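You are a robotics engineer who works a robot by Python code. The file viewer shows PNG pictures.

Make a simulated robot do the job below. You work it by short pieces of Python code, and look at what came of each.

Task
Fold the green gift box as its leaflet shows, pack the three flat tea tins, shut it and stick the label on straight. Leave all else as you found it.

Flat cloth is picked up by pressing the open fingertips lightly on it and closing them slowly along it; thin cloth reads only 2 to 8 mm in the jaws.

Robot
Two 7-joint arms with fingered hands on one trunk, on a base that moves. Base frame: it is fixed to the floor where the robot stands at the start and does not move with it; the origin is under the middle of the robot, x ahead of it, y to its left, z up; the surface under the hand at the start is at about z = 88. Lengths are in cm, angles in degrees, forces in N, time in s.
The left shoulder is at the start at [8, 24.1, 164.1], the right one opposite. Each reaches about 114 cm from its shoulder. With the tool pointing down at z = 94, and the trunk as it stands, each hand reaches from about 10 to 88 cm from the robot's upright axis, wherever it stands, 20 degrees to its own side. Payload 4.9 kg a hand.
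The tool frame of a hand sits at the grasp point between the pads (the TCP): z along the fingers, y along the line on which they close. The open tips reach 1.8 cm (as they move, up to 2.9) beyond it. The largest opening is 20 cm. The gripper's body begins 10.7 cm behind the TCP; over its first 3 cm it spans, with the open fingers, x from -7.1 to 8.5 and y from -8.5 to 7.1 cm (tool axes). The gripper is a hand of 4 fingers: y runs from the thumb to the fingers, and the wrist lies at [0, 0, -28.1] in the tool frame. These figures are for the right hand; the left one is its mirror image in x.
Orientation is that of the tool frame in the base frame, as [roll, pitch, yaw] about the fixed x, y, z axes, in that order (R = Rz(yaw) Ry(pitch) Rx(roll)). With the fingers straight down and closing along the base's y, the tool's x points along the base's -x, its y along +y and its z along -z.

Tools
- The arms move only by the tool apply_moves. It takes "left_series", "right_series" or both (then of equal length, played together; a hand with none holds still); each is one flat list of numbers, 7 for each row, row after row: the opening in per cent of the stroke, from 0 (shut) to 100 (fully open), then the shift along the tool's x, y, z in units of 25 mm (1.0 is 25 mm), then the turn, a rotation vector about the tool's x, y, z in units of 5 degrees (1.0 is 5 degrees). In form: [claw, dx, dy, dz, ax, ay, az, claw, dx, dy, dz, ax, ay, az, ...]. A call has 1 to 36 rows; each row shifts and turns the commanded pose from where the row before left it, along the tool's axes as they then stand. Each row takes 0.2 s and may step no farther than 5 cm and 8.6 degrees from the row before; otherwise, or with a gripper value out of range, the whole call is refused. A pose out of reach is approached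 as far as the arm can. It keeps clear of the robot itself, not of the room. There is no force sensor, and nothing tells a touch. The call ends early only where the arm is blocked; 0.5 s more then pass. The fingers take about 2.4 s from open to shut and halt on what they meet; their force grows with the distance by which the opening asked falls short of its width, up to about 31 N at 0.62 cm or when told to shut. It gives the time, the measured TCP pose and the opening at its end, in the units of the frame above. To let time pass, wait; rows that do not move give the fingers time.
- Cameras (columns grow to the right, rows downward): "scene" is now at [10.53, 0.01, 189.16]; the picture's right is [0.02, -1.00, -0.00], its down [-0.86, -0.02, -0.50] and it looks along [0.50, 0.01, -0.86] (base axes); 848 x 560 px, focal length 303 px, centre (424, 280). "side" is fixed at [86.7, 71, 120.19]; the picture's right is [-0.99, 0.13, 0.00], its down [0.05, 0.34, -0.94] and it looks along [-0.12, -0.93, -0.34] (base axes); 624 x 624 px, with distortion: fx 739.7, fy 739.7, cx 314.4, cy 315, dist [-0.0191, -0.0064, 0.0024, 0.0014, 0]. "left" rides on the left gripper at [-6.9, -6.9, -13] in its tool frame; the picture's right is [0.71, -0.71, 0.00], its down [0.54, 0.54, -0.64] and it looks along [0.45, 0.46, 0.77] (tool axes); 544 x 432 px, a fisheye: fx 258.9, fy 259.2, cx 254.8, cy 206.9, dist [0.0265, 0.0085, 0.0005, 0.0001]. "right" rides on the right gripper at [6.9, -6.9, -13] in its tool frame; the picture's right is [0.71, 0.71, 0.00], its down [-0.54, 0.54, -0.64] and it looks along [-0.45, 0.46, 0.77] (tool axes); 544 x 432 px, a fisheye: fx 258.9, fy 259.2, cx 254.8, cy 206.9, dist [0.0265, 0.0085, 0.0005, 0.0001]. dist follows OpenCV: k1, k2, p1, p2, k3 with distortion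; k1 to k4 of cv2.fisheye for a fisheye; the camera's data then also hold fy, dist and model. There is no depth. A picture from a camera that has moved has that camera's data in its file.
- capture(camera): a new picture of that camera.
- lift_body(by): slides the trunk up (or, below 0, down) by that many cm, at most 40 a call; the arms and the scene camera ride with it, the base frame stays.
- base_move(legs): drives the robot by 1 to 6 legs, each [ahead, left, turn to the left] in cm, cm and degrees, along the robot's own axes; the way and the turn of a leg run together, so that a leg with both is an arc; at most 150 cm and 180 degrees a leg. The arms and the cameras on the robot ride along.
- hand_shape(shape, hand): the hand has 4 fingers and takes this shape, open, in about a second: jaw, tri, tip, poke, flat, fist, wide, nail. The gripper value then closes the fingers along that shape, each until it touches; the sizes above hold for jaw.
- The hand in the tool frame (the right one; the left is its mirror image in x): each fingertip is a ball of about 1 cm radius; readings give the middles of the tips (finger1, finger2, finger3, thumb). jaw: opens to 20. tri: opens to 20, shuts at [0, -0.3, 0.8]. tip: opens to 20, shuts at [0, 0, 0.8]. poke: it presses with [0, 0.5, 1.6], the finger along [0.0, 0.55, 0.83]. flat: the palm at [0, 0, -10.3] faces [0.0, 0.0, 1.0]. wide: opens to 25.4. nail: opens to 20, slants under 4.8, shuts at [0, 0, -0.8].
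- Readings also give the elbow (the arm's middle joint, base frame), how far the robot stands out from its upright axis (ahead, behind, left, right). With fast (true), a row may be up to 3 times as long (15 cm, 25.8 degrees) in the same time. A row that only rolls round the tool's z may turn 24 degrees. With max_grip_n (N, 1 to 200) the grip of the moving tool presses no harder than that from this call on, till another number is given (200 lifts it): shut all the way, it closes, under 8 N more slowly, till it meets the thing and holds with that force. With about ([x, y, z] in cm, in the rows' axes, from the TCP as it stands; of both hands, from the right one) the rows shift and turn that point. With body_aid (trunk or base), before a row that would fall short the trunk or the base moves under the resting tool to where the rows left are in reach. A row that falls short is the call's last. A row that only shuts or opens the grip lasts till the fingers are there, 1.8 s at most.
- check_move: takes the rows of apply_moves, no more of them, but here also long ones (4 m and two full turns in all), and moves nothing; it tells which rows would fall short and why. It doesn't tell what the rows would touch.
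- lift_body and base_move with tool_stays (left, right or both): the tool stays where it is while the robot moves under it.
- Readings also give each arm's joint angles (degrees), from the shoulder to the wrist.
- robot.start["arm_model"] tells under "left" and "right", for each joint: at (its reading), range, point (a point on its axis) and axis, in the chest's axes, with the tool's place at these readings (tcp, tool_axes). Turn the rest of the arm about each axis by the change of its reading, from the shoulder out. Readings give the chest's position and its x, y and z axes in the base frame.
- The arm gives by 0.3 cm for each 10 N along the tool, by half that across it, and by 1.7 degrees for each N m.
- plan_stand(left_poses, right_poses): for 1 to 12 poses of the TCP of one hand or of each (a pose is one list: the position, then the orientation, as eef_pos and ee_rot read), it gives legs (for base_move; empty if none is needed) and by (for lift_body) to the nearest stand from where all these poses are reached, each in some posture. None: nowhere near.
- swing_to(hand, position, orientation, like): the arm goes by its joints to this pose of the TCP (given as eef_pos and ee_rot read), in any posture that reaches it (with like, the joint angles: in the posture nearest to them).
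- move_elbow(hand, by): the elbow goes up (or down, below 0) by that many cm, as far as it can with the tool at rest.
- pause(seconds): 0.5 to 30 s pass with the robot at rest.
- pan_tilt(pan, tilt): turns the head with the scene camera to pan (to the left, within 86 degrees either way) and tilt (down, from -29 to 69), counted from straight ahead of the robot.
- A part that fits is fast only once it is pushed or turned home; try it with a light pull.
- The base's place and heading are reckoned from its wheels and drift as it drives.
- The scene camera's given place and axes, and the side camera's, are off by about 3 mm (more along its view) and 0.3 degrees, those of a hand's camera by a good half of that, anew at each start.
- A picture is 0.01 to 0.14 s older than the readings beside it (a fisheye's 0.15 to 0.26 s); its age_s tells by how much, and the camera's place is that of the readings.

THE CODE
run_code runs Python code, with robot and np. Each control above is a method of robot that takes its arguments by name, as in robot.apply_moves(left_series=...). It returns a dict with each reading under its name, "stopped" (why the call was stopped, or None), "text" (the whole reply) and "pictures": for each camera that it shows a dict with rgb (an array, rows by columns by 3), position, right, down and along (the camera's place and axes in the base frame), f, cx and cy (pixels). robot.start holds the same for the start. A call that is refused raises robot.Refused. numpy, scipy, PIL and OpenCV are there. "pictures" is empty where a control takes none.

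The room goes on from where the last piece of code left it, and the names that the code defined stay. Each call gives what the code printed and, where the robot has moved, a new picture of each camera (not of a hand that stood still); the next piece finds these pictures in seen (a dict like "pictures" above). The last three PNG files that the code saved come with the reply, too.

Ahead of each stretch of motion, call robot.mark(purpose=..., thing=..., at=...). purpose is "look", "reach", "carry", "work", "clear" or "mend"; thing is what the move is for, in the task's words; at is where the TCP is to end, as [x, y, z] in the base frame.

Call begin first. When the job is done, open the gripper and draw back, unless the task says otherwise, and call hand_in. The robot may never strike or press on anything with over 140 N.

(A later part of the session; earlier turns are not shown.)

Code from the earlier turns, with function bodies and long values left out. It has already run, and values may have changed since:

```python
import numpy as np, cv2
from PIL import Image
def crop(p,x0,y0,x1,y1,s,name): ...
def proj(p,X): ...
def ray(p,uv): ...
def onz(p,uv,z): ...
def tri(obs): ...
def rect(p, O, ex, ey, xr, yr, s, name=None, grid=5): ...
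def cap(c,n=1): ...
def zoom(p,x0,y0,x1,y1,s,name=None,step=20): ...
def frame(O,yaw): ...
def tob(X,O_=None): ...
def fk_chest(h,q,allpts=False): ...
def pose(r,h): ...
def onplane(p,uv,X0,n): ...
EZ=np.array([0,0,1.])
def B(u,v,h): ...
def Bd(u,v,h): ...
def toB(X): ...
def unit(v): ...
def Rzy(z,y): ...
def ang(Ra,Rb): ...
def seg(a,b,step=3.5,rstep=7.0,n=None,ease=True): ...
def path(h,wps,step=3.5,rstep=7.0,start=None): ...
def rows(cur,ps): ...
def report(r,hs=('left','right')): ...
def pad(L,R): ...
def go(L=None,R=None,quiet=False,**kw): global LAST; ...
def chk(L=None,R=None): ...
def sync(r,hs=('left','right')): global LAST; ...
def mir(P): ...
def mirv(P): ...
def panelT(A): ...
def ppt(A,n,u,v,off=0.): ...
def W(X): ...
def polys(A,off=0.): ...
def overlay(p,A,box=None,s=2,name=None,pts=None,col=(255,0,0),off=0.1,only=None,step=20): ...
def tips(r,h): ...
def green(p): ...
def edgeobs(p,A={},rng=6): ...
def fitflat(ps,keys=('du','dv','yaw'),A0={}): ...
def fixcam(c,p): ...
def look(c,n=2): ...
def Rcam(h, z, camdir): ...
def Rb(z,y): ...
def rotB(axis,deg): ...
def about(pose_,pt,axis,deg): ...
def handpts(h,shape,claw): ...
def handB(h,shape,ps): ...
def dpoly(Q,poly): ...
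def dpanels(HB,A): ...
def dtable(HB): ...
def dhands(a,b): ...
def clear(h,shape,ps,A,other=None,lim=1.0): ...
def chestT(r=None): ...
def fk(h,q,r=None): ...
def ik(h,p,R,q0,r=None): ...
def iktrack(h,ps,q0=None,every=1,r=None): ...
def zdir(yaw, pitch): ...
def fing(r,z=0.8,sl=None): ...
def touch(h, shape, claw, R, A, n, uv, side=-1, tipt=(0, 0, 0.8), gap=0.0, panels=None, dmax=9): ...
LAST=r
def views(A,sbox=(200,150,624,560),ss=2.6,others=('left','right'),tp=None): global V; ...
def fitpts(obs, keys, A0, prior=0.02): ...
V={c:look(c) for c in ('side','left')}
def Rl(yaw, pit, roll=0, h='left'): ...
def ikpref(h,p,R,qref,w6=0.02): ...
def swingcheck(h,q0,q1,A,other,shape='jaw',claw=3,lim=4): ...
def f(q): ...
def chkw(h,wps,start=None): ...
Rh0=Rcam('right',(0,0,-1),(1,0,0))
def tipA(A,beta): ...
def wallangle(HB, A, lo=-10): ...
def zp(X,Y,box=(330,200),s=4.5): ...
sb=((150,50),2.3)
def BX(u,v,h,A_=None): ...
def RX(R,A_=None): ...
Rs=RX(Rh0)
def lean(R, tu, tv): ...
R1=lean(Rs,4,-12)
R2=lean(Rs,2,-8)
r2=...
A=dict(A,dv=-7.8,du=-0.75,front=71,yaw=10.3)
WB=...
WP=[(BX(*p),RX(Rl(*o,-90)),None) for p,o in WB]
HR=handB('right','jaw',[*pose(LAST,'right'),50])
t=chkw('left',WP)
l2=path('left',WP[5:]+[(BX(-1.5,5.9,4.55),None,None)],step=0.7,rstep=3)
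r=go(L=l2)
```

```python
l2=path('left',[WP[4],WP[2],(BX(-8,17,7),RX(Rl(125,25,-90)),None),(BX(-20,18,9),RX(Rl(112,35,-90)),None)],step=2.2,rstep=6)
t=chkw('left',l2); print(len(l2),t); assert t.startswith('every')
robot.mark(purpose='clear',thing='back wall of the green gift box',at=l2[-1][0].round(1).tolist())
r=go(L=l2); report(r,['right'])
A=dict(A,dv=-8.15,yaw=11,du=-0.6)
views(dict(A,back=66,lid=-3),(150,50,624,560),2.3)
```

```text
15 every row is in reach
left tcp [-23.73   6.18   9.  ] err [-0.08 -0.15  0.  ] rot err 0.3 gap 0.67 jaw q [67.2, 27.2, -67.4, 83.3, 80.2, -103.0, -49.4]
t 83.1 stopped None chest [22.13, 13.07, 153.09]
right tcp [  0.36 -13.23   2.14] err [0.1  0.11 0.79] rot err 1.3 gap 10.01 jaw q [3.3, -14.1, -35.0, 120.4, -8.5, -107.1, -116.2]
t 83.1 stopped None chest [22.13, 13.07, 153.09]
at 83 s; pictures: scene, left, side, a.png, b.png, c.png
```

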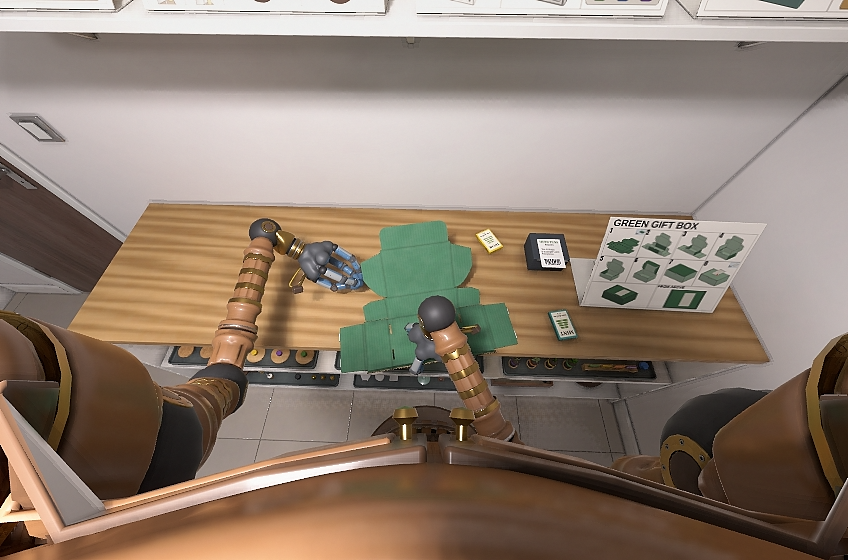

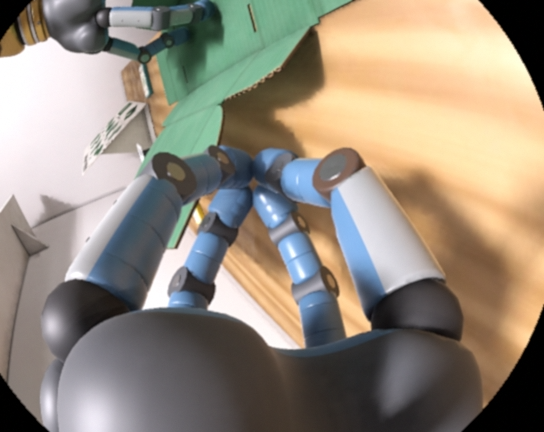

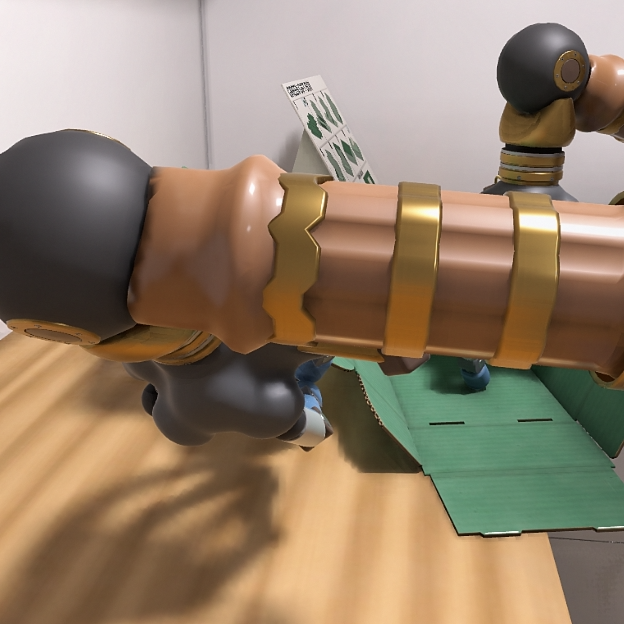

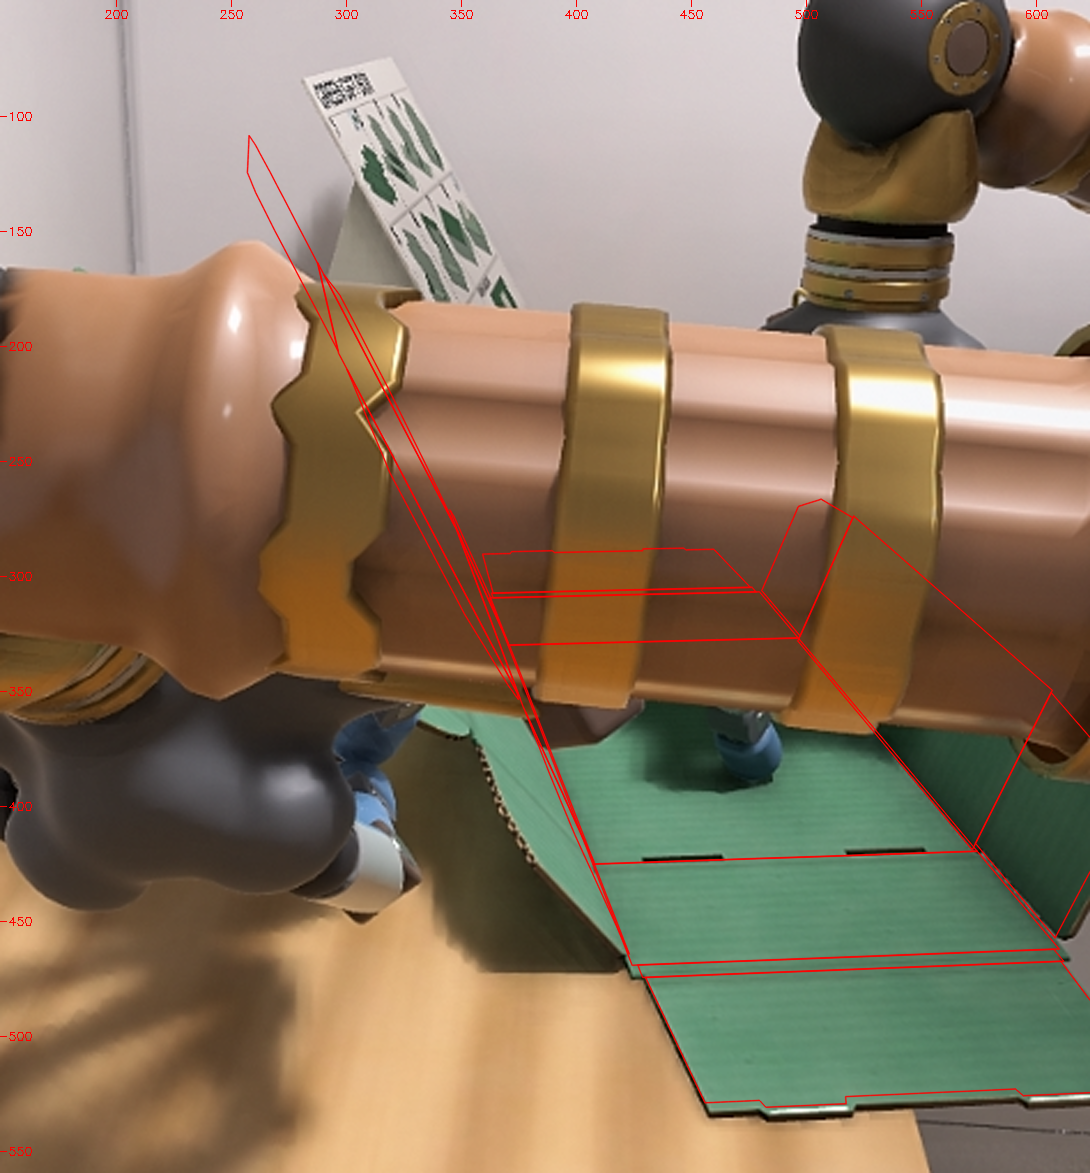

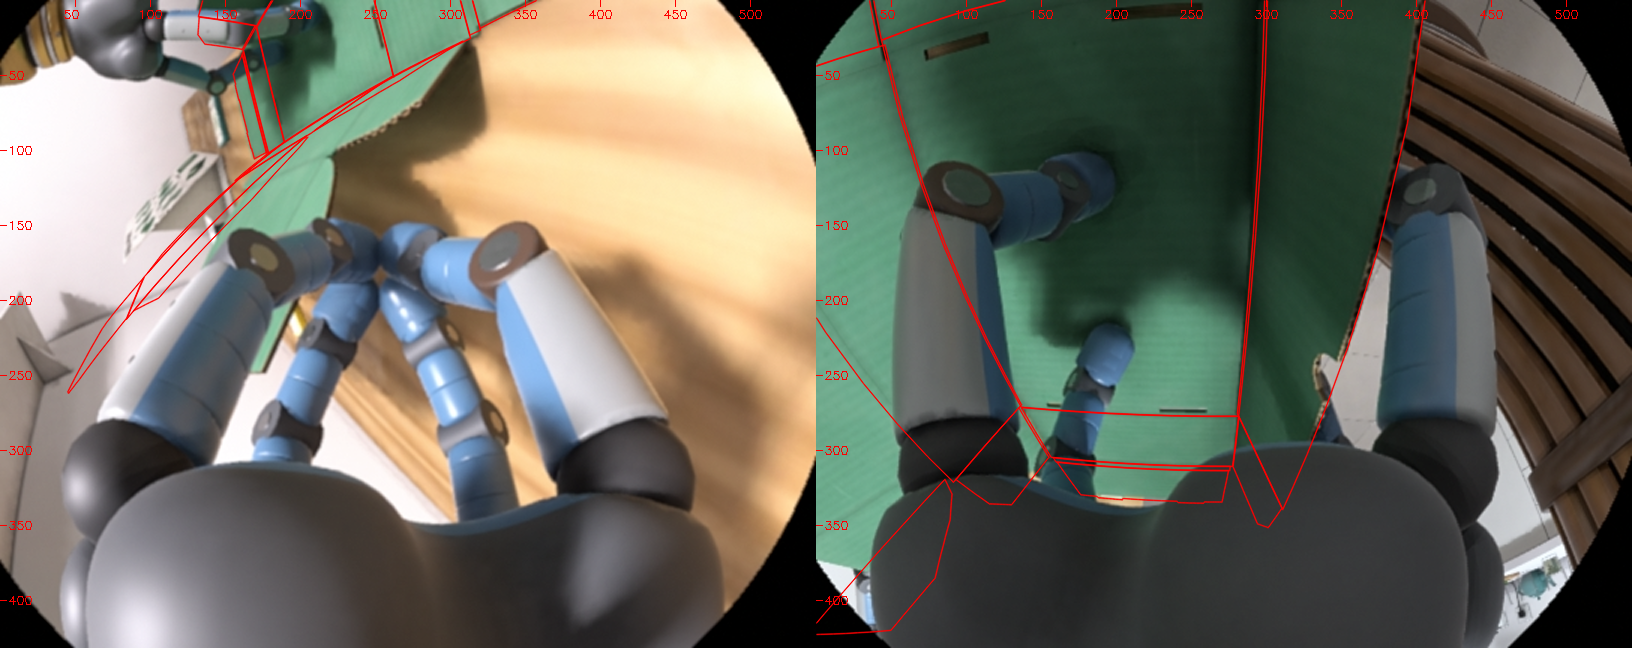

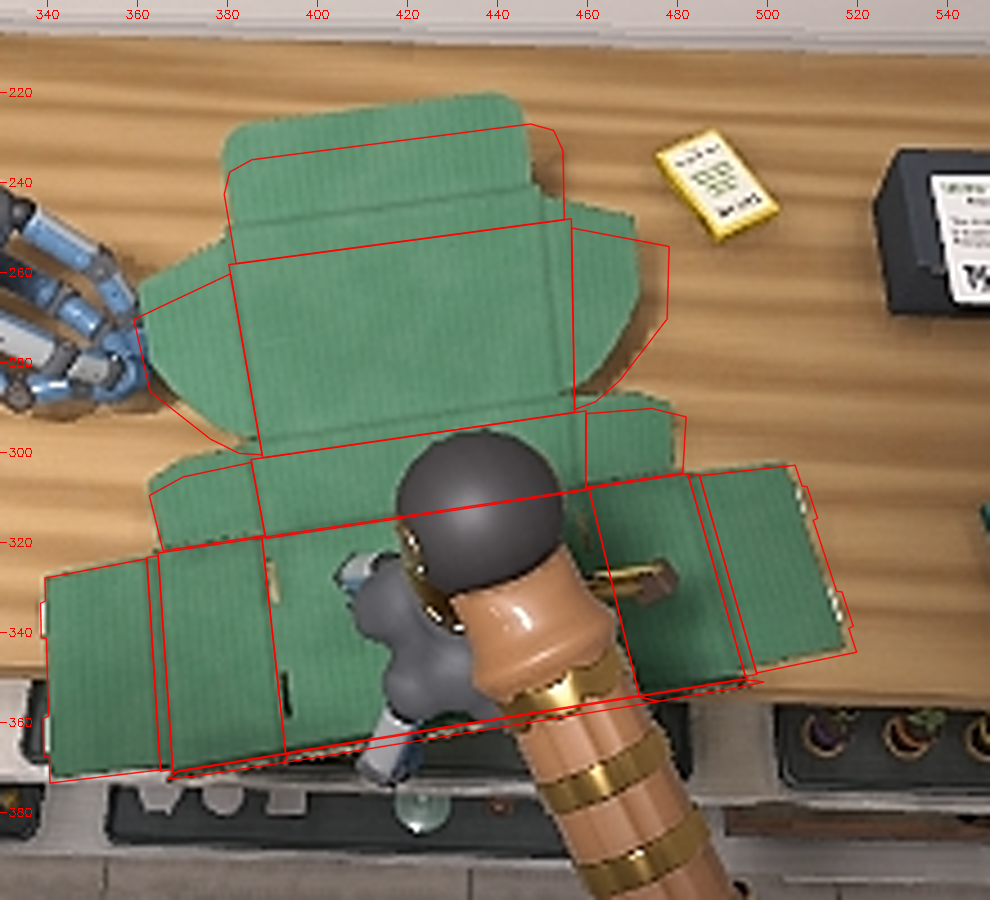

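```python
sc=V['scene']; lc=V['left']
ob=[(sc,'iR',(27.1,7.1),zp(792,465)),(sc,'iR',(27.1,-7.1),zp(848,650)),(sc,'iL',(-27.1,7.1),zp(46,577)),(sc,'iL',(-27.1,-7.1),zp(50,777)),
(sc,'tuck',(-9.8,36.2),zp(227,133)),(sc,'tuck',(9.8,36.2),zp(513,98)),(sc,'flR',(17.2,27.1),zp(633,216)),(sc,'flL',(-17.2,27.1),zp(140,287)),
(V['side'],'iL',(-27.1,7.1),zp(708,1109,*sb)),(V['side'],'base',(-11.25,4.05),zp(683,858,*sb)),(V['side'],'beL',(-18.8,8),zp(624,958,*sb)),(V['side'],'beL',(-18.8,13.2),zp(534,862,*sb)),
(lc,'tuck',(-9.8,36.2),np.array([177,247.]))]
A=fitpts(ob,['du','dv','yaw','back','lid'],dict(A,back=45,lid=-5)); print(A)
r=robot.pause(seconds=3); LAST=r
l2_=look('left')
d=np.abs(l2_['rgb'].astype(int)-lc['rgb'].astype(int)).sum(2).clip(0,255).astype(np.uint8)
Image.fromarray(np.hstack([overlay(l2_,A,None,1.6,step=50),cv2.resize(np.dstack([d]*3),None,fx=1.6,fy=1.6)])).save('a.png')
```

```text
resid [  3.9   8.4   2.8  10.5   0.7  -0.7  -2.    0.6   7.6   4.9   5.9   7.7
   5.4   7.7   5.3   1.1  -6.3  -4.3   6.5  -1.8   2.7  -3.7  11.9 -11.5
   3.4  43. ]
{'du': -0.51, 'dv': -9.54, 'yaw': 7.49, 'front': 71, 'back': 59.99, 'lid': -36.61}
at 86 s; pictures: scene, side, a.png
```

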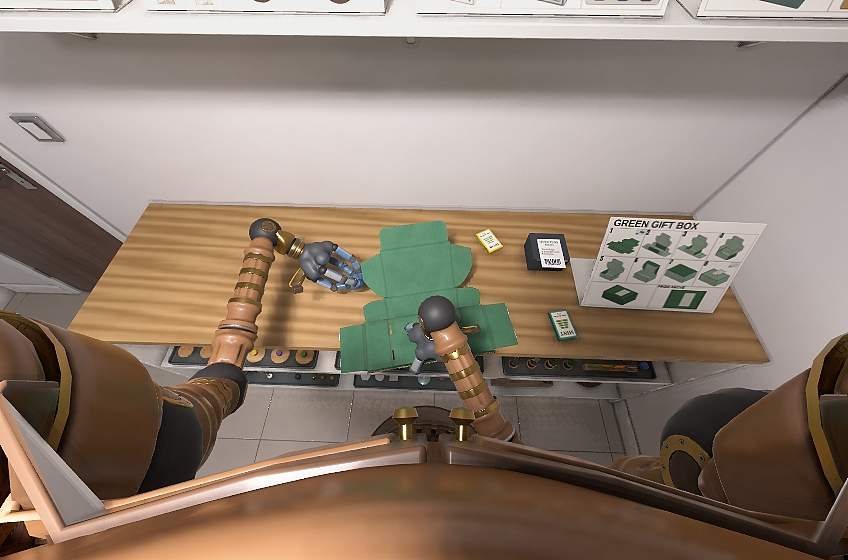

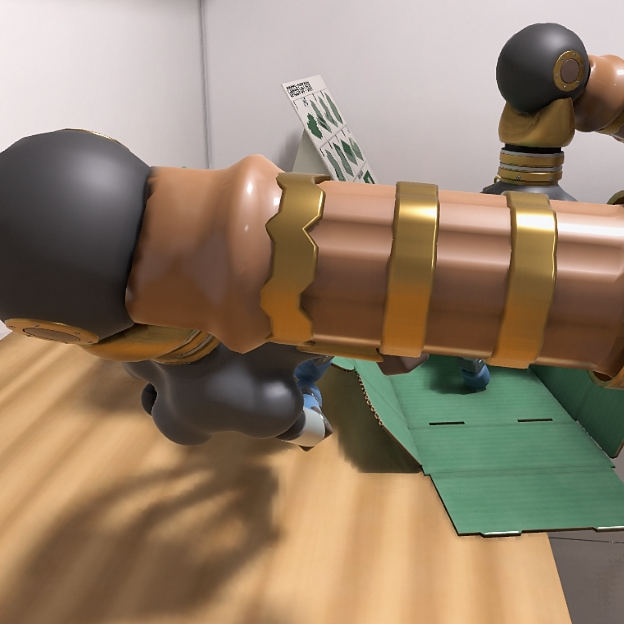

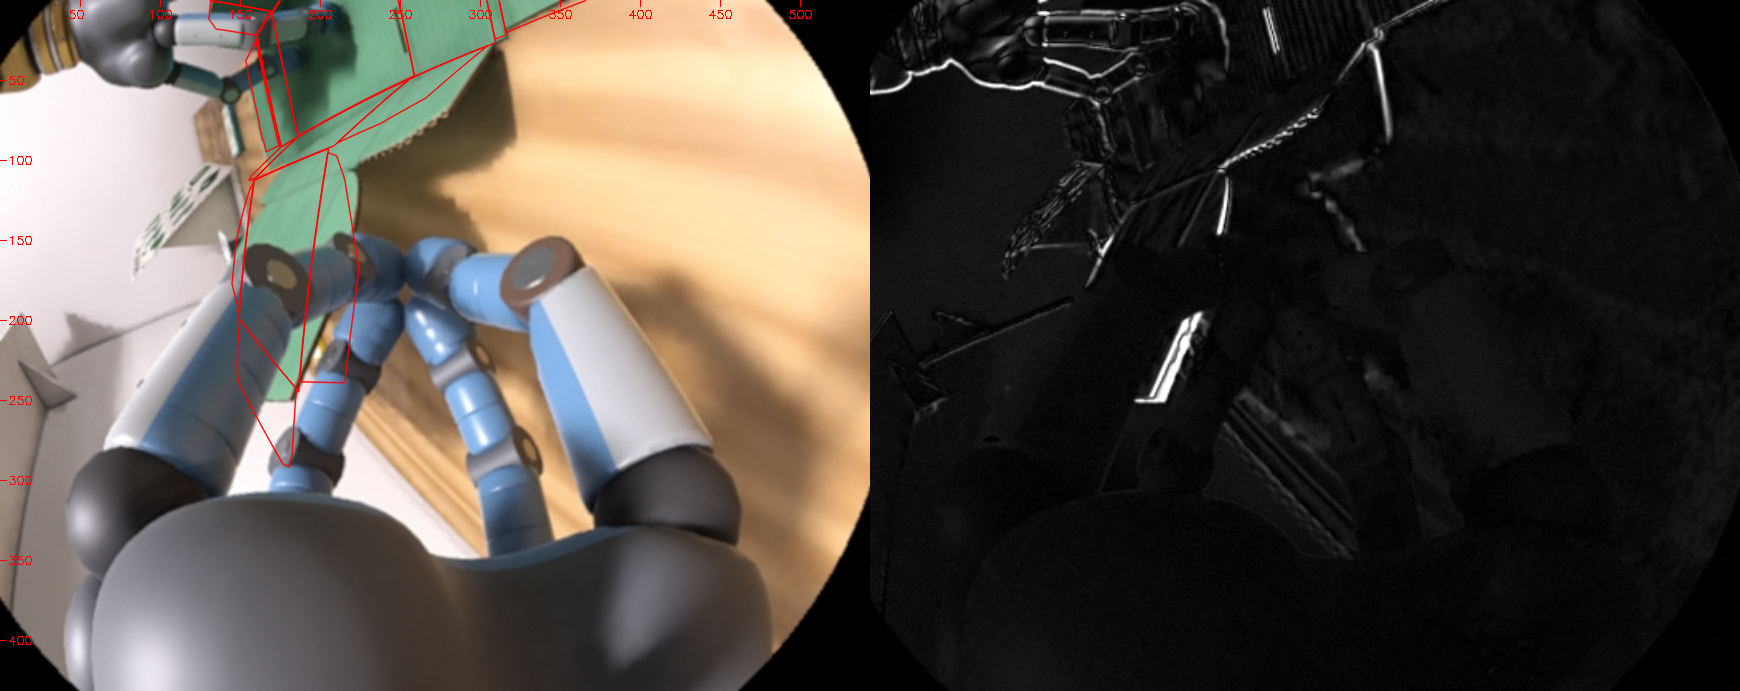

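```python
A=fitpts(ob[:-1],['du','dv','yaw','back','lid'],dict(A,du=-.6,dv=-8.15,yaw=11,back=45,lid=-5)); print(A)
print(proj(lc,W([ppt(A,'tuck',-9.8,36.2),ppt(A,'tuck',9.8,36.2),ppt(A,'flL',-17.2,27.1)])))
Image.fromarray(np.hstack([overlay(lc,A,(100,0,400,280),3),overlay(l2_,A,(100,0,400,280),3)])).save('a.png')
```

```text
resid [-0.1  0.   1.1  0.4 -0.9  0.4 -0.6  1.5  0.2 -0.1 -0.2 -0.4 -0.1 -0.5
 -0.3 -1.3 -0.5 -0.1 -0.3 -0.1  0.7  0.2 -0.1 -0.4]
{'du': -0.78, 'dv': -8.17, 'yaw': 11.09, 'front': 71, 'back': 49.66, 'lid': -14.28}
[[158.97423291 309.5597589 ]
 [135.50719935 247.86267309]
 [206.99166656 253.86483332]]
at 86 s; pictures: a.png
```

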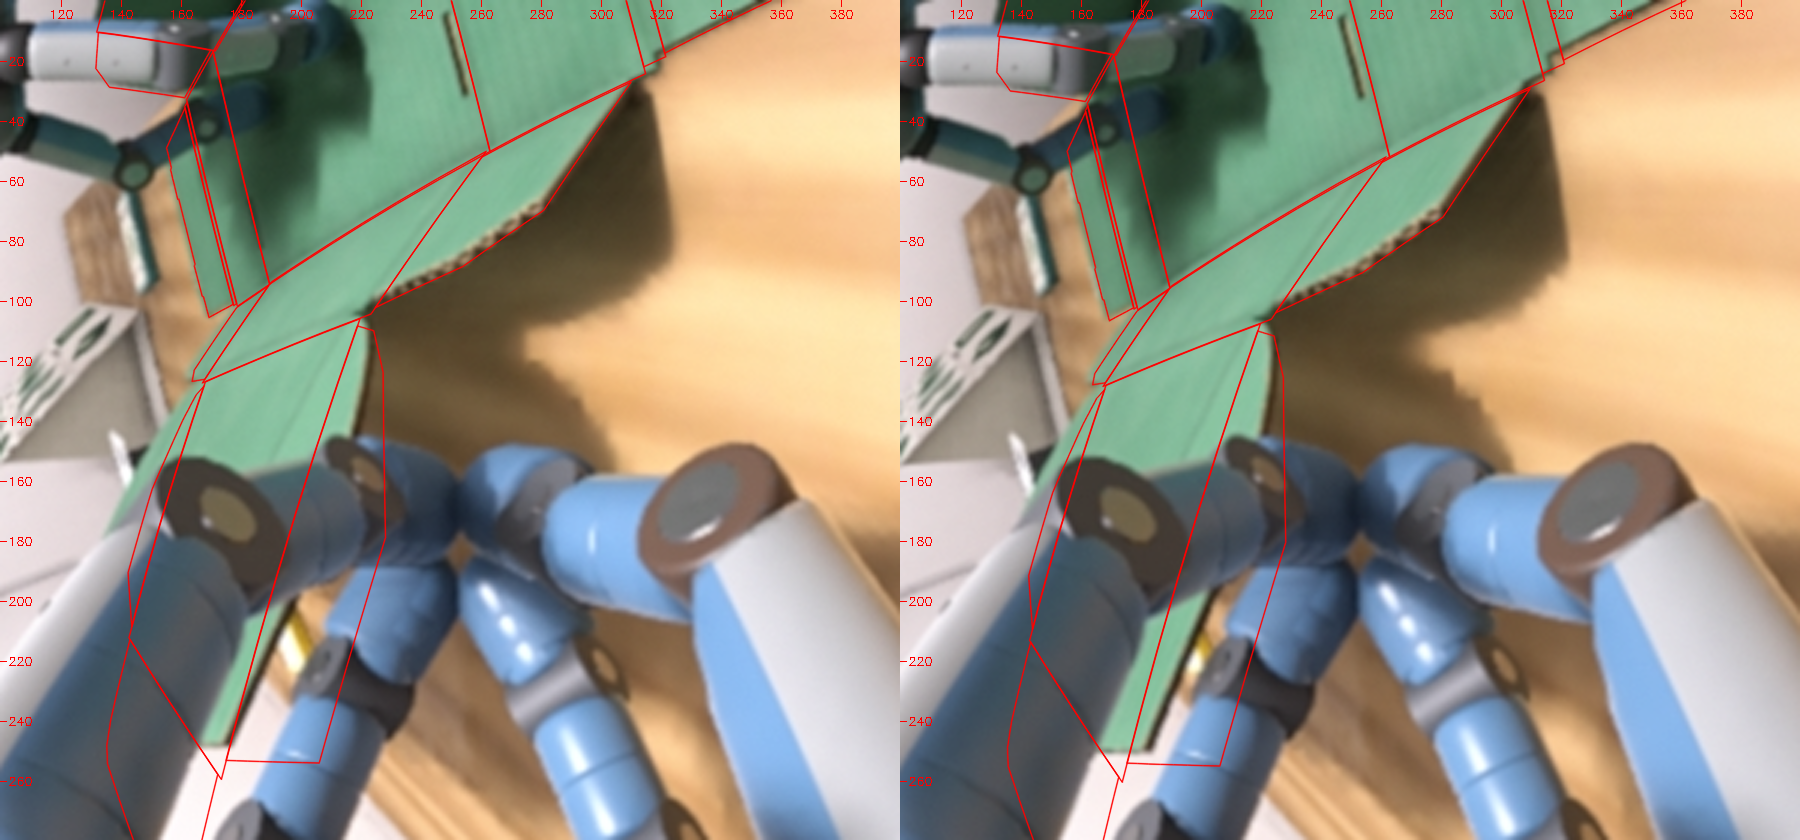

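```python
A=dict(A,back=48,lid=-6,front=71)
HR=handB('right','jaw',[*pose(LAST,'right'),50])
def plan(h,lst,panel,other,claw=3,roll=-90,show=True):
    out=[]
    for upd,uv,(yaw,pit) in lst:
        A1=dict(A,**upd); R=RX(Rl(yaw,pit,roll,h)); ps,d=touch(h,'jaw',claw,R,A1,panel,uv); out.append(ps)
        if show: print(upd,round(d,1),inB(ps[0]).round(1),clear(h,'jaw',ps,A1,other))
    return out
def inB(X,A_=None):
    a=A_ or A; q=toB(X)-[a['du'],a['dv'],0]; y=np.radians(a['yaw']); return np.stack([q[...,0]*np.cos(y)+q[...,1]*np.sin(y),-q[...,0]*np.sin(y)+q[...,1]*np.cos(y),q[...,2]],-1)
be=plan('left',[(dict(back=48,beL=0),(-17.6,13.2),(128,30)),(dict(back=56,beL=10),(-17.3,12.8),(126,30)),(dict(back=60,beL=30),(-17,12.2),(120,31)),(dict(back=60,beL=55),(-16.8,11.8),(110,33)),(dict(back=57,beL=80),(-16.8,11.6),(98,35)),(dict(back=54,beL=105),(-16.8,11.4),(84,37)),(dict(back=52,beL=128),(-16.8,11.4),(72,40))],'beL',HR)
A['beL']=60
fe=plan('left',[(dict(front=71,feL=0),(-17,-11.8),(48,28)),(dict(front=80,feL=15),(-17,-11.8),(55,30)),(dict(front=82,feL=40),(-16.8,-11.6),(68,33)),(dict(front=80,feL=70),(-16.8,-11.6),(83,36)),(dict(front=75,feL=100),(-16.8,-11.6),(98,39)),(dict(front=72,feL=128),(-16.8,-11.6),(110,42))],'feL',HR)
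A['beL']=0
```

```text
{'back': 48, 'beL': 0} 3.3 [-18.1  14.3   2.4]  beL:-0.0(f1d@-18.8,14.0-) table:-0.0(f3d) hands:15.8(f1d/f3p)
{'back': 56, 'beL': 10} 3.0 [-18.3  12.6   3.6]  beL:-0.0(f1d@-18.9,13.9-) hands:14.5(f1d/f3p)
{'back': 60, 'beL': 30} 2.6 [-18.2   9.9   4.6]  beL:-0.0(f1d@-19.0,13.3-) flL:0.8(f2p@-18.3,19.6-) hands:12.6(f1d/f3p)
{'back': 60, 'beL': 55} 2.0 [-16.9   7.3   5.6]  beL:-0.0(f1d@-18.5,12.4-) hands:9.9(f1d/f3p)
{'back': 57, 'beL': 80} 1.8 [-14.9   5.9   6.5]  beL:-0.0(f1d@-17.9,11.7-) hands:7.3(f1d/f3p)
{'back': 54, 'beL': 105} 1.7 [-12.6   5.4   6.8]  beL:-0.0(f2d@-16.6,12.6-) hands:4.8(f1d/f3p)
{'back': 52, 'beL': 128} 1.6 [-10.3   5.8   6.7]  beL:-0.0(f2d@-16.7,12.6-) hands:3.1(f1d/f3p)
{'front': 71, 'feL': 0} 2.9 [-17.5 -12.3   3.4]  feL:-0.0(f2d@-18.4,-13.4-) hands:8.6(f1d/f2p)
{'front': 80, 'feL': 15} 2.4 [-18.   -9.8   4.4]  feL:-0.0(f2d@-18.6,-13.7-) hands:8.8(f1d/f2p)
{'front': 82, 'feL': 40} 2.1 [-17.6  -6.8   4.7]  feL:-0.0(f2d@-18.0,-12.9-) hands:8.9(f1d/f2p)
{'front': 80, 'feL': 70} 1.9 [-15.9  -4.3   5.2]  feL:-0.0(f2d@-17.7,-12.2-) hands:8.0(f2d/f3p)
{'front': 75, 'feL': 100} 1.7 [-13.   -3.4   5.8]  feL:-0.0(f1d@-16.1,-12.5-) hands:4.7(f2d/f3p)
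{'front': 72, 'feL': 128} 1.9 [-10.5  -3.7   6. ]  feL:-0.0(f1d@-16.3,-12.6-) hands:2.3(f2m/f3p)
at 86 s; pictures: none, as the robot has not moved
```

```python
be=plan('left',[(dict(back=49,beL=2),(-17.2,13.2),(128,30)),(dict(back=56,beL=10),(-16.8,12.8),(126,30)),(dict(back=60,beL=30),(-16.4,12.2),(120,31)),(dict(back=60,beL=55),(-16.3,11.8),(110,33)),(dict(back=57,beL=80),(-16.4,11.6),(98,35)),(dict(back=54,beL=105),(-16.6,11.4),(84,37)),(dict(back=52,beL=128),(-16.8,11.4),(72,40))],'beL',HR,show=False)
be[0][0]=be[0][0]+0.6*EZ
app=path('left',[(BX(-21,16.5,5),RX(Rl(122,32,-90)),None),be[0]],step=2,rstep=5)
print([clear('left','jaw',x,A,None,.8) for x in app])
l2=path('left',be[1:],step=1.4,rstep=6,start=app[-1])
t=chkw('left',app+l2); print(len(app+l2),t); assert t.startswith('every')
robot.mark(purpose='work',thing='rear left ear of the green gift box',at=l2[-1][0].round(1).tolist())
r=go(L=app+l2); report(r,['right'])
r=robot.pause(seconds=4); LAST=r
views(dict(A,beL=128,back=52),(150,50,624,560),2.3)
```

```text
['', '', '', '', ' beL:0.7(f1d@-18.5,14.6-)', ' beL:-0.3(f1d@-18.0,14.0-) flL:0.3(f2p@-17.5,21.3-) table:0.8(f3d)']
21 every row is in reach
left tcp [-11.96  -4.57   6.74] err [ 0.02 -0.08  0.04] rot err 0.2 gap 0.74 jaw q [104.5, 47.5, -137.6, 122.3, 56.2, -39.2, 9.8]
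t 90.8 stopped None chest [21.98, 12.86, 153.02]
right tcp [  0.38 -12.89   2.19] err [0.12 0.46 0.84] rot err 1.9 gap 10.0 jaw q [3.5, -13.9, -35.0, 120.5, -8.6, -107.0, -115.8]
t 90.8 stopped None chest [21.98, 12.86, 153.02]
at 95 s; pictures: scene, left, side, a.png, b.png, c.png
```

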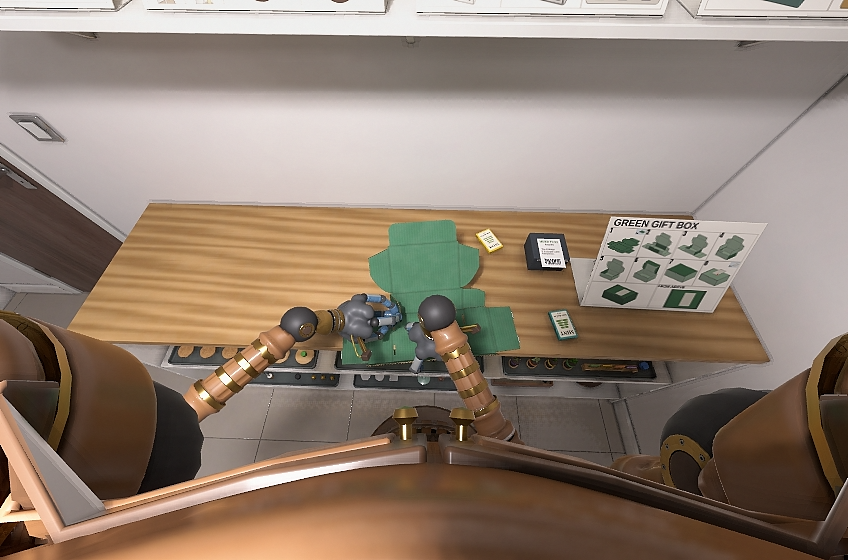

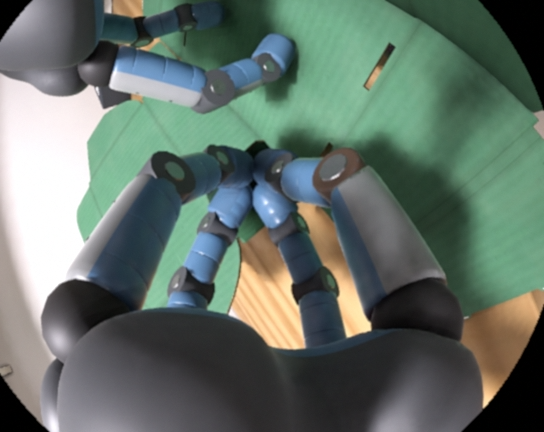

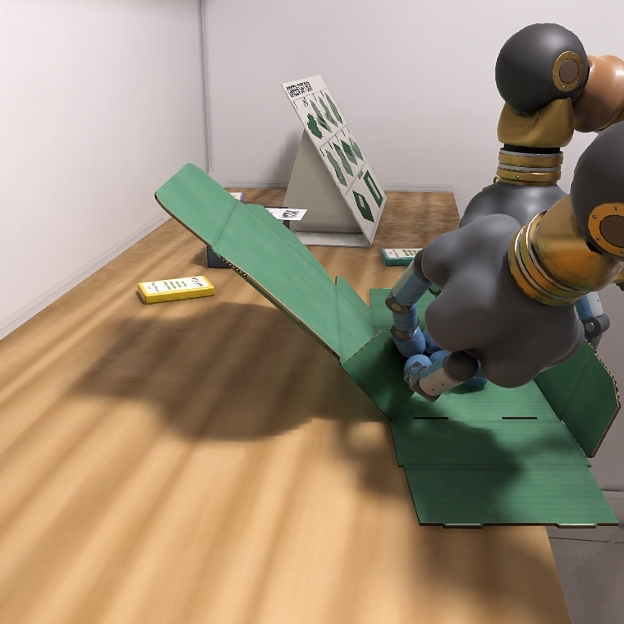

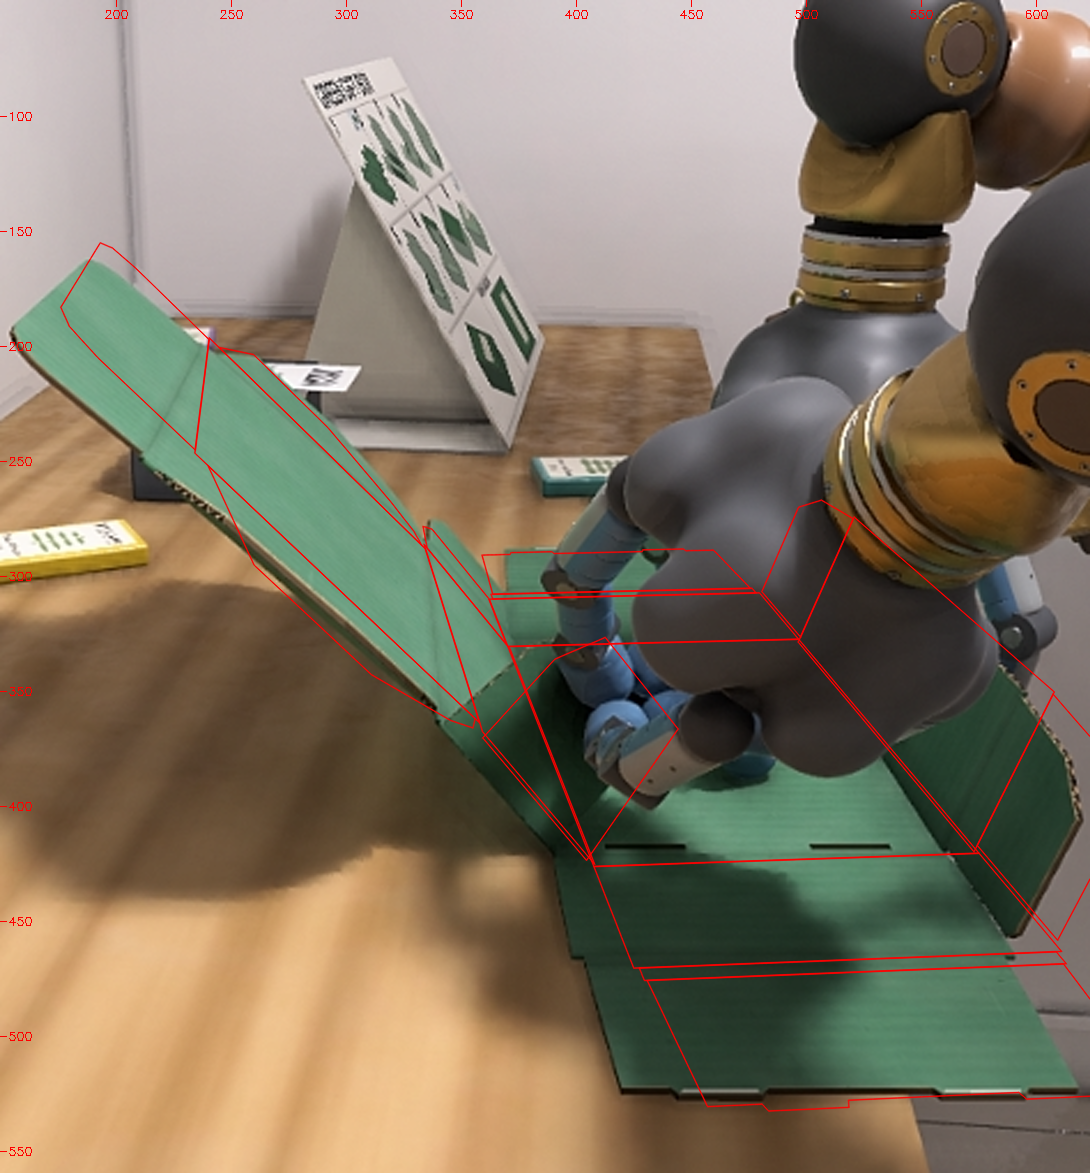

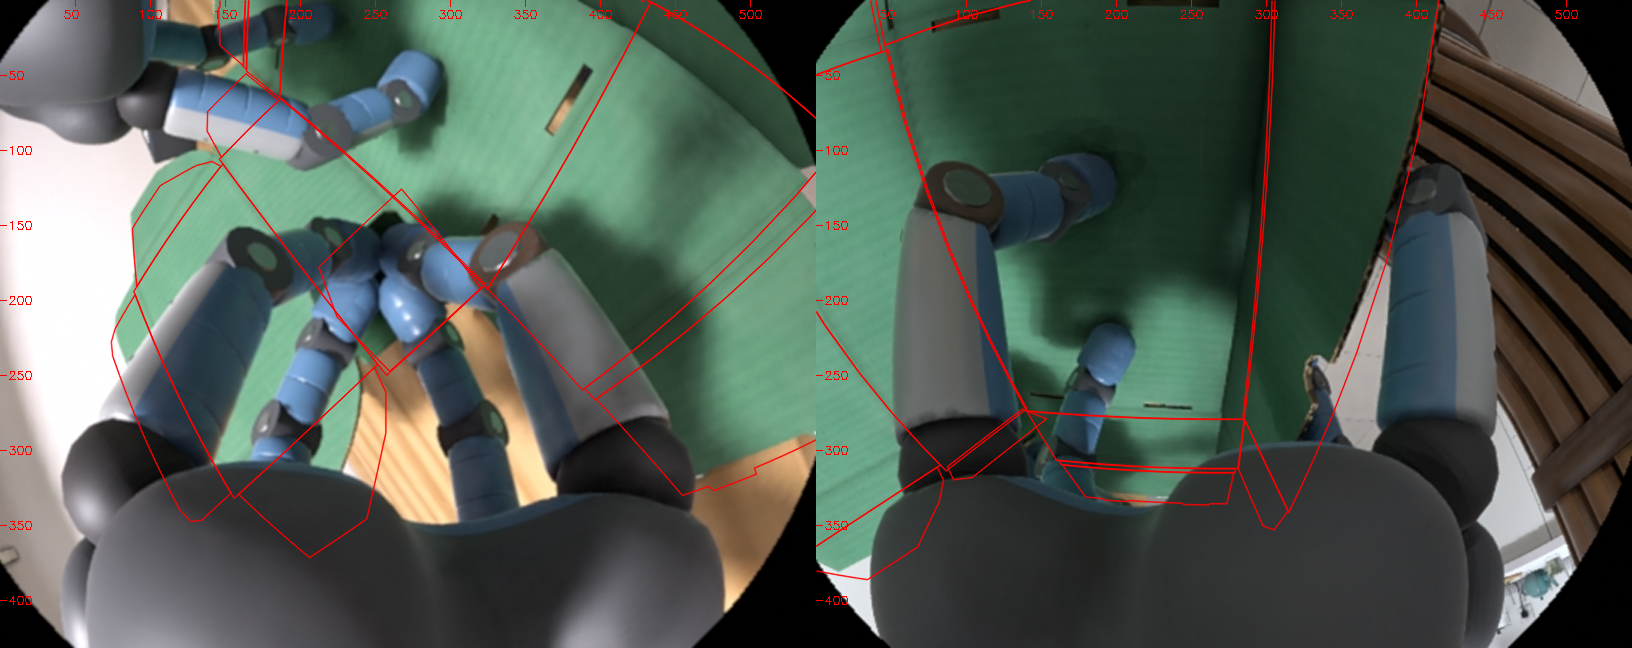

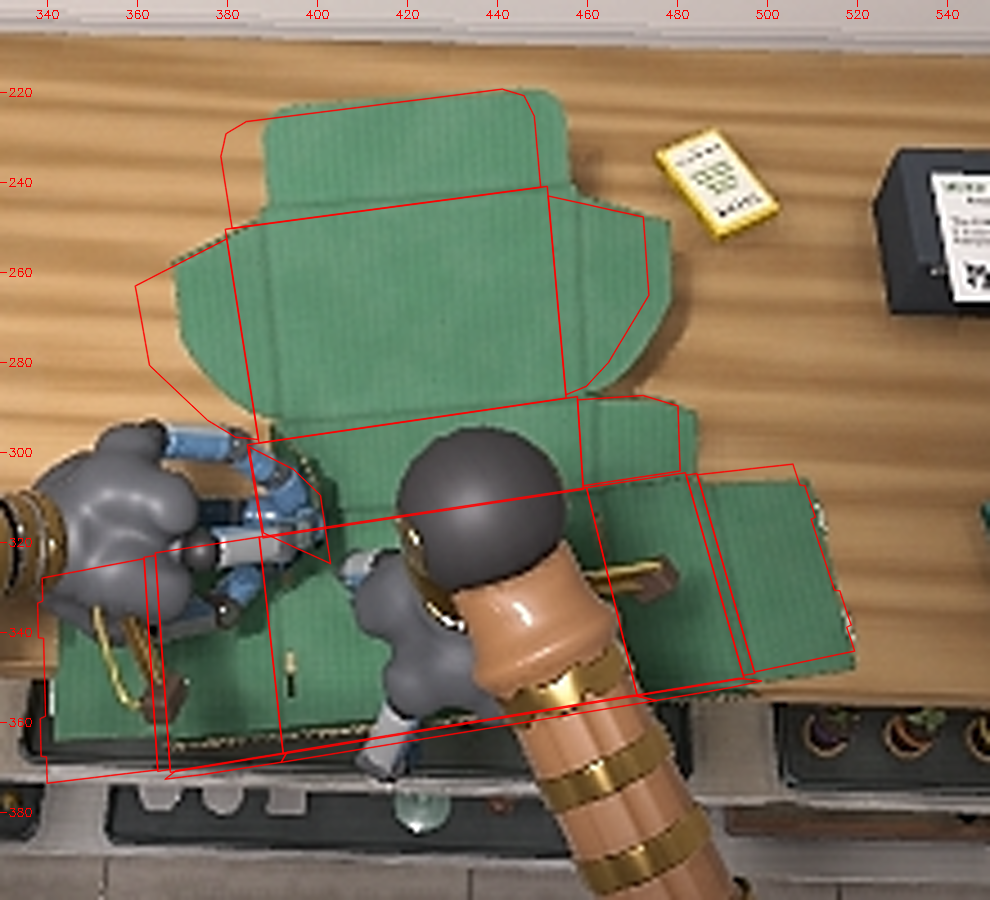

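```python
sc=V['scene']; sd=V['side']
ob=[(sc,'iR',(27.1,7.1),zp(808,480)),(sc,'iR',(27.1,-7.1),zp(855,668)),(sc,'iL',(-27.1,-7.1),zp(54,740)),
(sc,'tuck',(-9.8,36.2),zp(267,113)),(sc,'tuck',(9.8,36.2),zp(556,95)),(sc,'flR',(17.2,27.1),zp(669,220)),(sc,'flL',(-17.2,27.1),zp(172,265)),
(sd,'iL',(-27.1,7.1),zp(621,1089,*sb)),(sd,'iL',(-27.1,-7.1),zp(1076,1089,*sb)),(sd,'base',(-11.25,4.05),zp(645,846,*sb)),(sd,'base',(-11.25,-4.05),zp(850,846,*sb)),(sd,'back',(-11.6,15.05),zp(440,720,*sb)),(sd,'tuck',(-9.8,36.2),zp(12,332,*sb)),(sd,'tuck',(9.8,36.2),zp(92,261,*sb)),(sd,'feL',(-18.8,-13.1),zp(1078,820,*sb))]
A=fitpts(ob,['du','dv','yaw','back','lid','front'],dict(A,yaw=6)); print(A)
for a in (100,110,120,130): print(a,clear('left','jaw',[*pose(LAST,'left'),3],dict(A,beL=a),None,1.5))
overlay(V['left'],dict(A,beL=115),(150,100,400,300),4.5,'a.png'); overlay(sd,dict(A,beL=115),(320,300,480,440),6,'b.png')
print(toB(np.array(LAST['left_elbow'])))
```

```text
resid [ 0.6 -0.9  1.2 -0.4 -0.9  1.2 -1.2 -0.2 -0.1 -1.1  0.1 -0.7 -1.5 -1.6
  0.3  0.1  0.  -0.8 -1.   0.8 -1.9  0.6 -1.  -0.2  2.2  3.6  2.5 -0.
 -0.1  0.3]
{'du': -0.28, 'dv': -7.41, 'yaw': 7.37, 'front': 68.32, 'back': 51.29, 'lid': -8.44, 'beL': 0}
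100  beL:-1.1(f2d@-17.6,11.7+)
110  beL:-0.4(f1d@-19.0,10.7-)
120  beL:0.7(f2d@-17.3,11.7-)
130 
[-54.70326217 -47.99849604  32.54      ]
at 95 s; pictures: a.png, b.png
```

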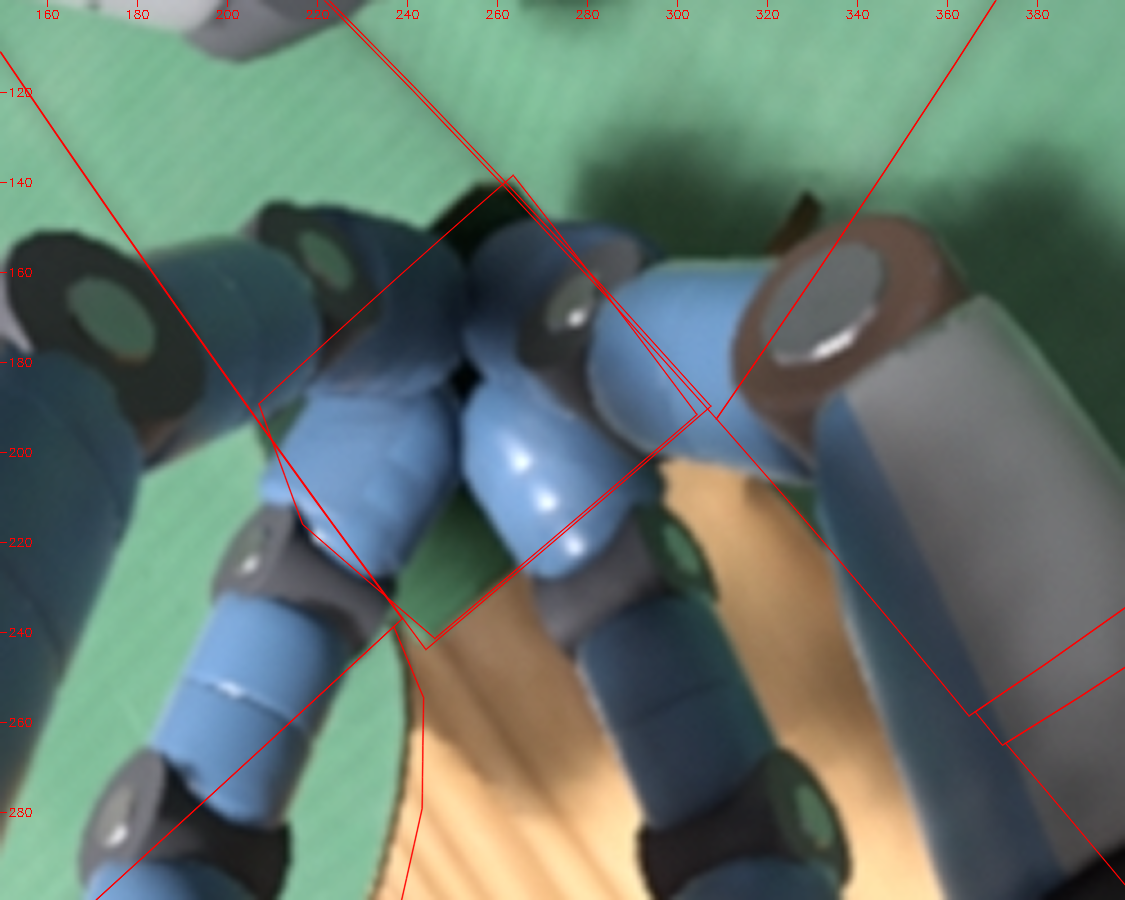

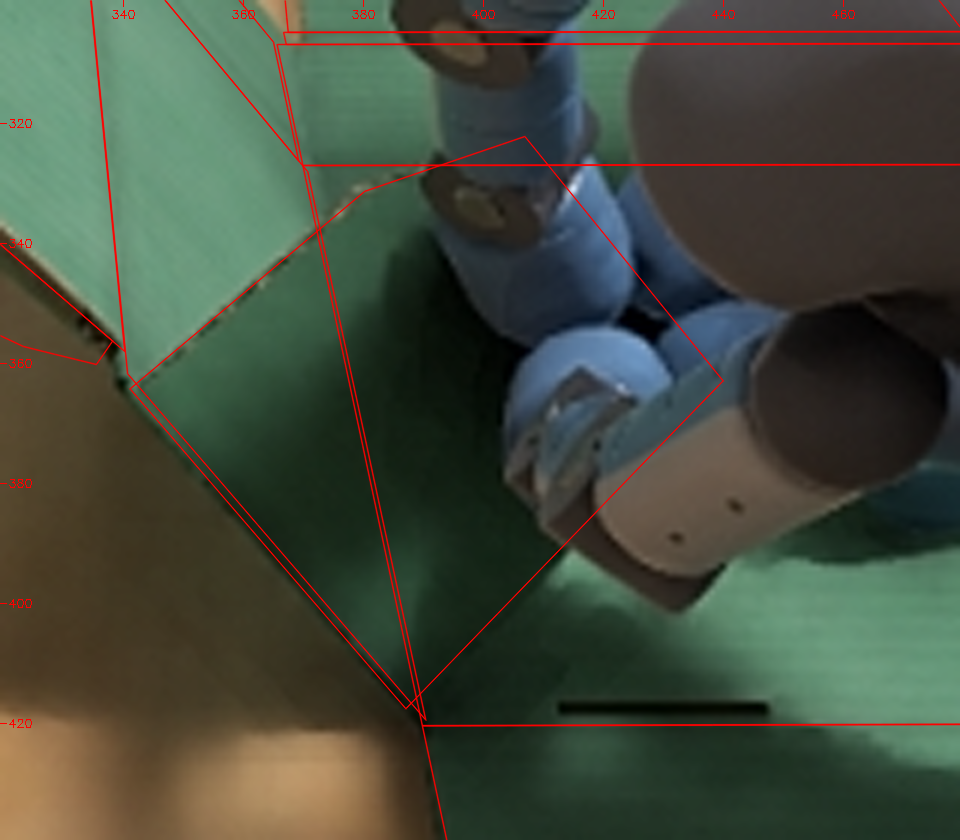

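```python
A['beL']=60; A['front']=69
HR=handB('right','jaw',[*pose(LAST,'right'),50])
fe=plan('left',[(dict(front=69,feL=0),(-16.8,-11.4),(66,48)),(dict(front=78,feL=15),(-16.5,-11.2),(70,48)),(dict(front=80,feL=40),(-16.3,-11.2),(78,46)),(dict(front=78,feL=70),(-16.3,-11.4),(88,44)),(dict(front=74,feL=95),(-16.5,-11.6),(98,43)),(dict(front=70,feL=113),(-16.8,-11.6),(104,42))],'feL',HR)
tr=[(BX(-14,4.5,7),RX(Rl(80,41,-90)),None),(BX(-20.5,0,6.5),RX(Rl(80,45,-90)),None),(BX(-23,-8,5.2),RX(Rl(72,48,-90)),None),(BX(-21.5,-13,4.2),RX(Rl(68,48,-90)),None),fe[0]]
app=path('left',tr,step=2.5,rstep=6)
print([clear('left','jaw',x,A,None,.8) for x in app])
l2=path('left',fe[1:],step=1.4,rstep=6,start=app[-1])
print(len(app+l2),chkw('left',app+l2))
A['feL']=60
sw=plan('left',[(dict(sL=0),(-25.5,-4),(85,8)),(dict(sL=12),(-25,-3),(86,10)),(dict(sL=25),(-24.5,-2),(88,12)),(dict(sL=42),(-24,-1),(90,14)),(dict(sL=60),(-23,0),(90,16)),(dict(sL=80,feL=75,beL=75),(-22,0),(90,18)),(dict(sL=100,feL=95,beL=90),(-21.5,0),(90,20))],'iL',HR)
A['feL']=0
tr2=[(BX(-18,-4,7),RX(Rl(98,38,-90)),None),(BX(-30,-4.5,5),RX(Rl(90,20,-90)),None),(BX(-31.5,-4.5,-2),RX(Rl(85,8,-90)),None)]
print(chkw('left',tr+fe[1:]+tr2+sw))
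```

```text
{'front': 69, 'feL': 0} 4.5 [-17.3 -13.5   2.5]  feL:-0.0(f2m@-17.8,-14.1-) hands:8.8(f1d/f2p)
{'front': 78, 'feL': 15} 3.6 [-17.8 -10.8   3.7]  feL:-0.0(f2m@-18.1,-14.4-) hands:8.7(f1d/f2p)
{'front': 80, 'feL': 40} 2.9 [-17.6  -7.7   4.3]  feL:-0.0(f2m@-18.1,-13.6-) hands:9.0(f1d/f2p)
{'front': 78, 'feL': 70} 2.2 [-15.8  -4.9   5.1]  feL:-0.0(f2d@-18.2,-13.1-) hands:7.2(f2d/f3p)
{'front': 74, 'feL': 95} 1.8 [-13.6  -3.8   5.8]  feL:-0.0(f2d@-17.5,-12.0-) hands:4.5(f2d/f3p)
{'front': 70, 'feL': 113} 1.8 [-11.8  -3.7   6.2]  feL:-0.0(f1d@-16.3,-12.6-) hands:2.7(f2d/f3p)
[' beL:-1.2(f3d@-17.5,10.9+)', ' beL:-0.9(f3d@-17.8,10.9-)', ' beL:-0.6(f3d@-19.0,9.9-)', ' beL:0.5(f2d@-20.5,10.3-)', '', '', '', '', '', '', '', '', '', ' feL:0.3(f2m@-19.4,-14.0-)', ' feL:-0.0(f2m@-17.8,-14.1-)']
28 left hand would fall short: row 10, 11, 12, 13, 14, 15 (row 10: joint 1, 3 at its end (1 is at the shoulder); short by 1.7 cm and 2.0 degrees; another posture of the arm reaches the last pose; with body_aid the robot looks for a place from which the rows are in reach)
{'sL': 0} 3.8 [-26.3  -4.1  -3.6]  iL:-0.0(f1m@-27.7,-6.7-) table:-7.7(f3p) hands:19.0(f2d/f3d)
{'sL': 12} 3.5 [-26.2  -3.1  -0.4]  iL:-0.0(f1m@-27.7,-5.6-) table:-4.3(f3p) hands:18.1(f2d/f3m)
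{'sL': 25} 2.9 [-25.3  -2.    3. ]  iL:-0.0(f1m@-27.7,-4.6-) table:-0.7(f3p) hands:16.6(f2d/f3p)
{'sL': 42} 2.1 [-23.1  -1.    6.8]  iL:-0.0(f2d@-25.9,0.7-) hands:13.9(f2d/f3p)
{'sL': 60} 1.8 [-19.8   0.    9.1]  iL:-0.0(f1d@-23.6,-0.9-) hands:10.7(f1d/f3p)
{'sL': 80, 'feL': 75, 'beL': 75} 1.6 [-16.   -0.   10.1]  iL:-0.0(f2d@-22.8,0.9-) hands:7.3(f1d/f3p)
{'sL': 100, 'feL': 95, 'beL': 90} 1.3 [-12.3   0.   10.1]  sL:0.8(thd@-20.6,-0.9-) pL:0.4(thd@-20.6,-0.9-) iL:-0.0(f1d@-22.4,-0.9-) hands:3.6(f1d/f3p)
left hand would fall short: row 3, 4, 5, 6, 7 (row 3: joint 1, 3 at its end (1 is at the shoulder); short by 1.8 cm and 2.0 degrees; another posture of the arm reaches the last pose; with body_aid the robot looks for a place from which the rows are in reach)
at 95 s; pictures: scene, side
```

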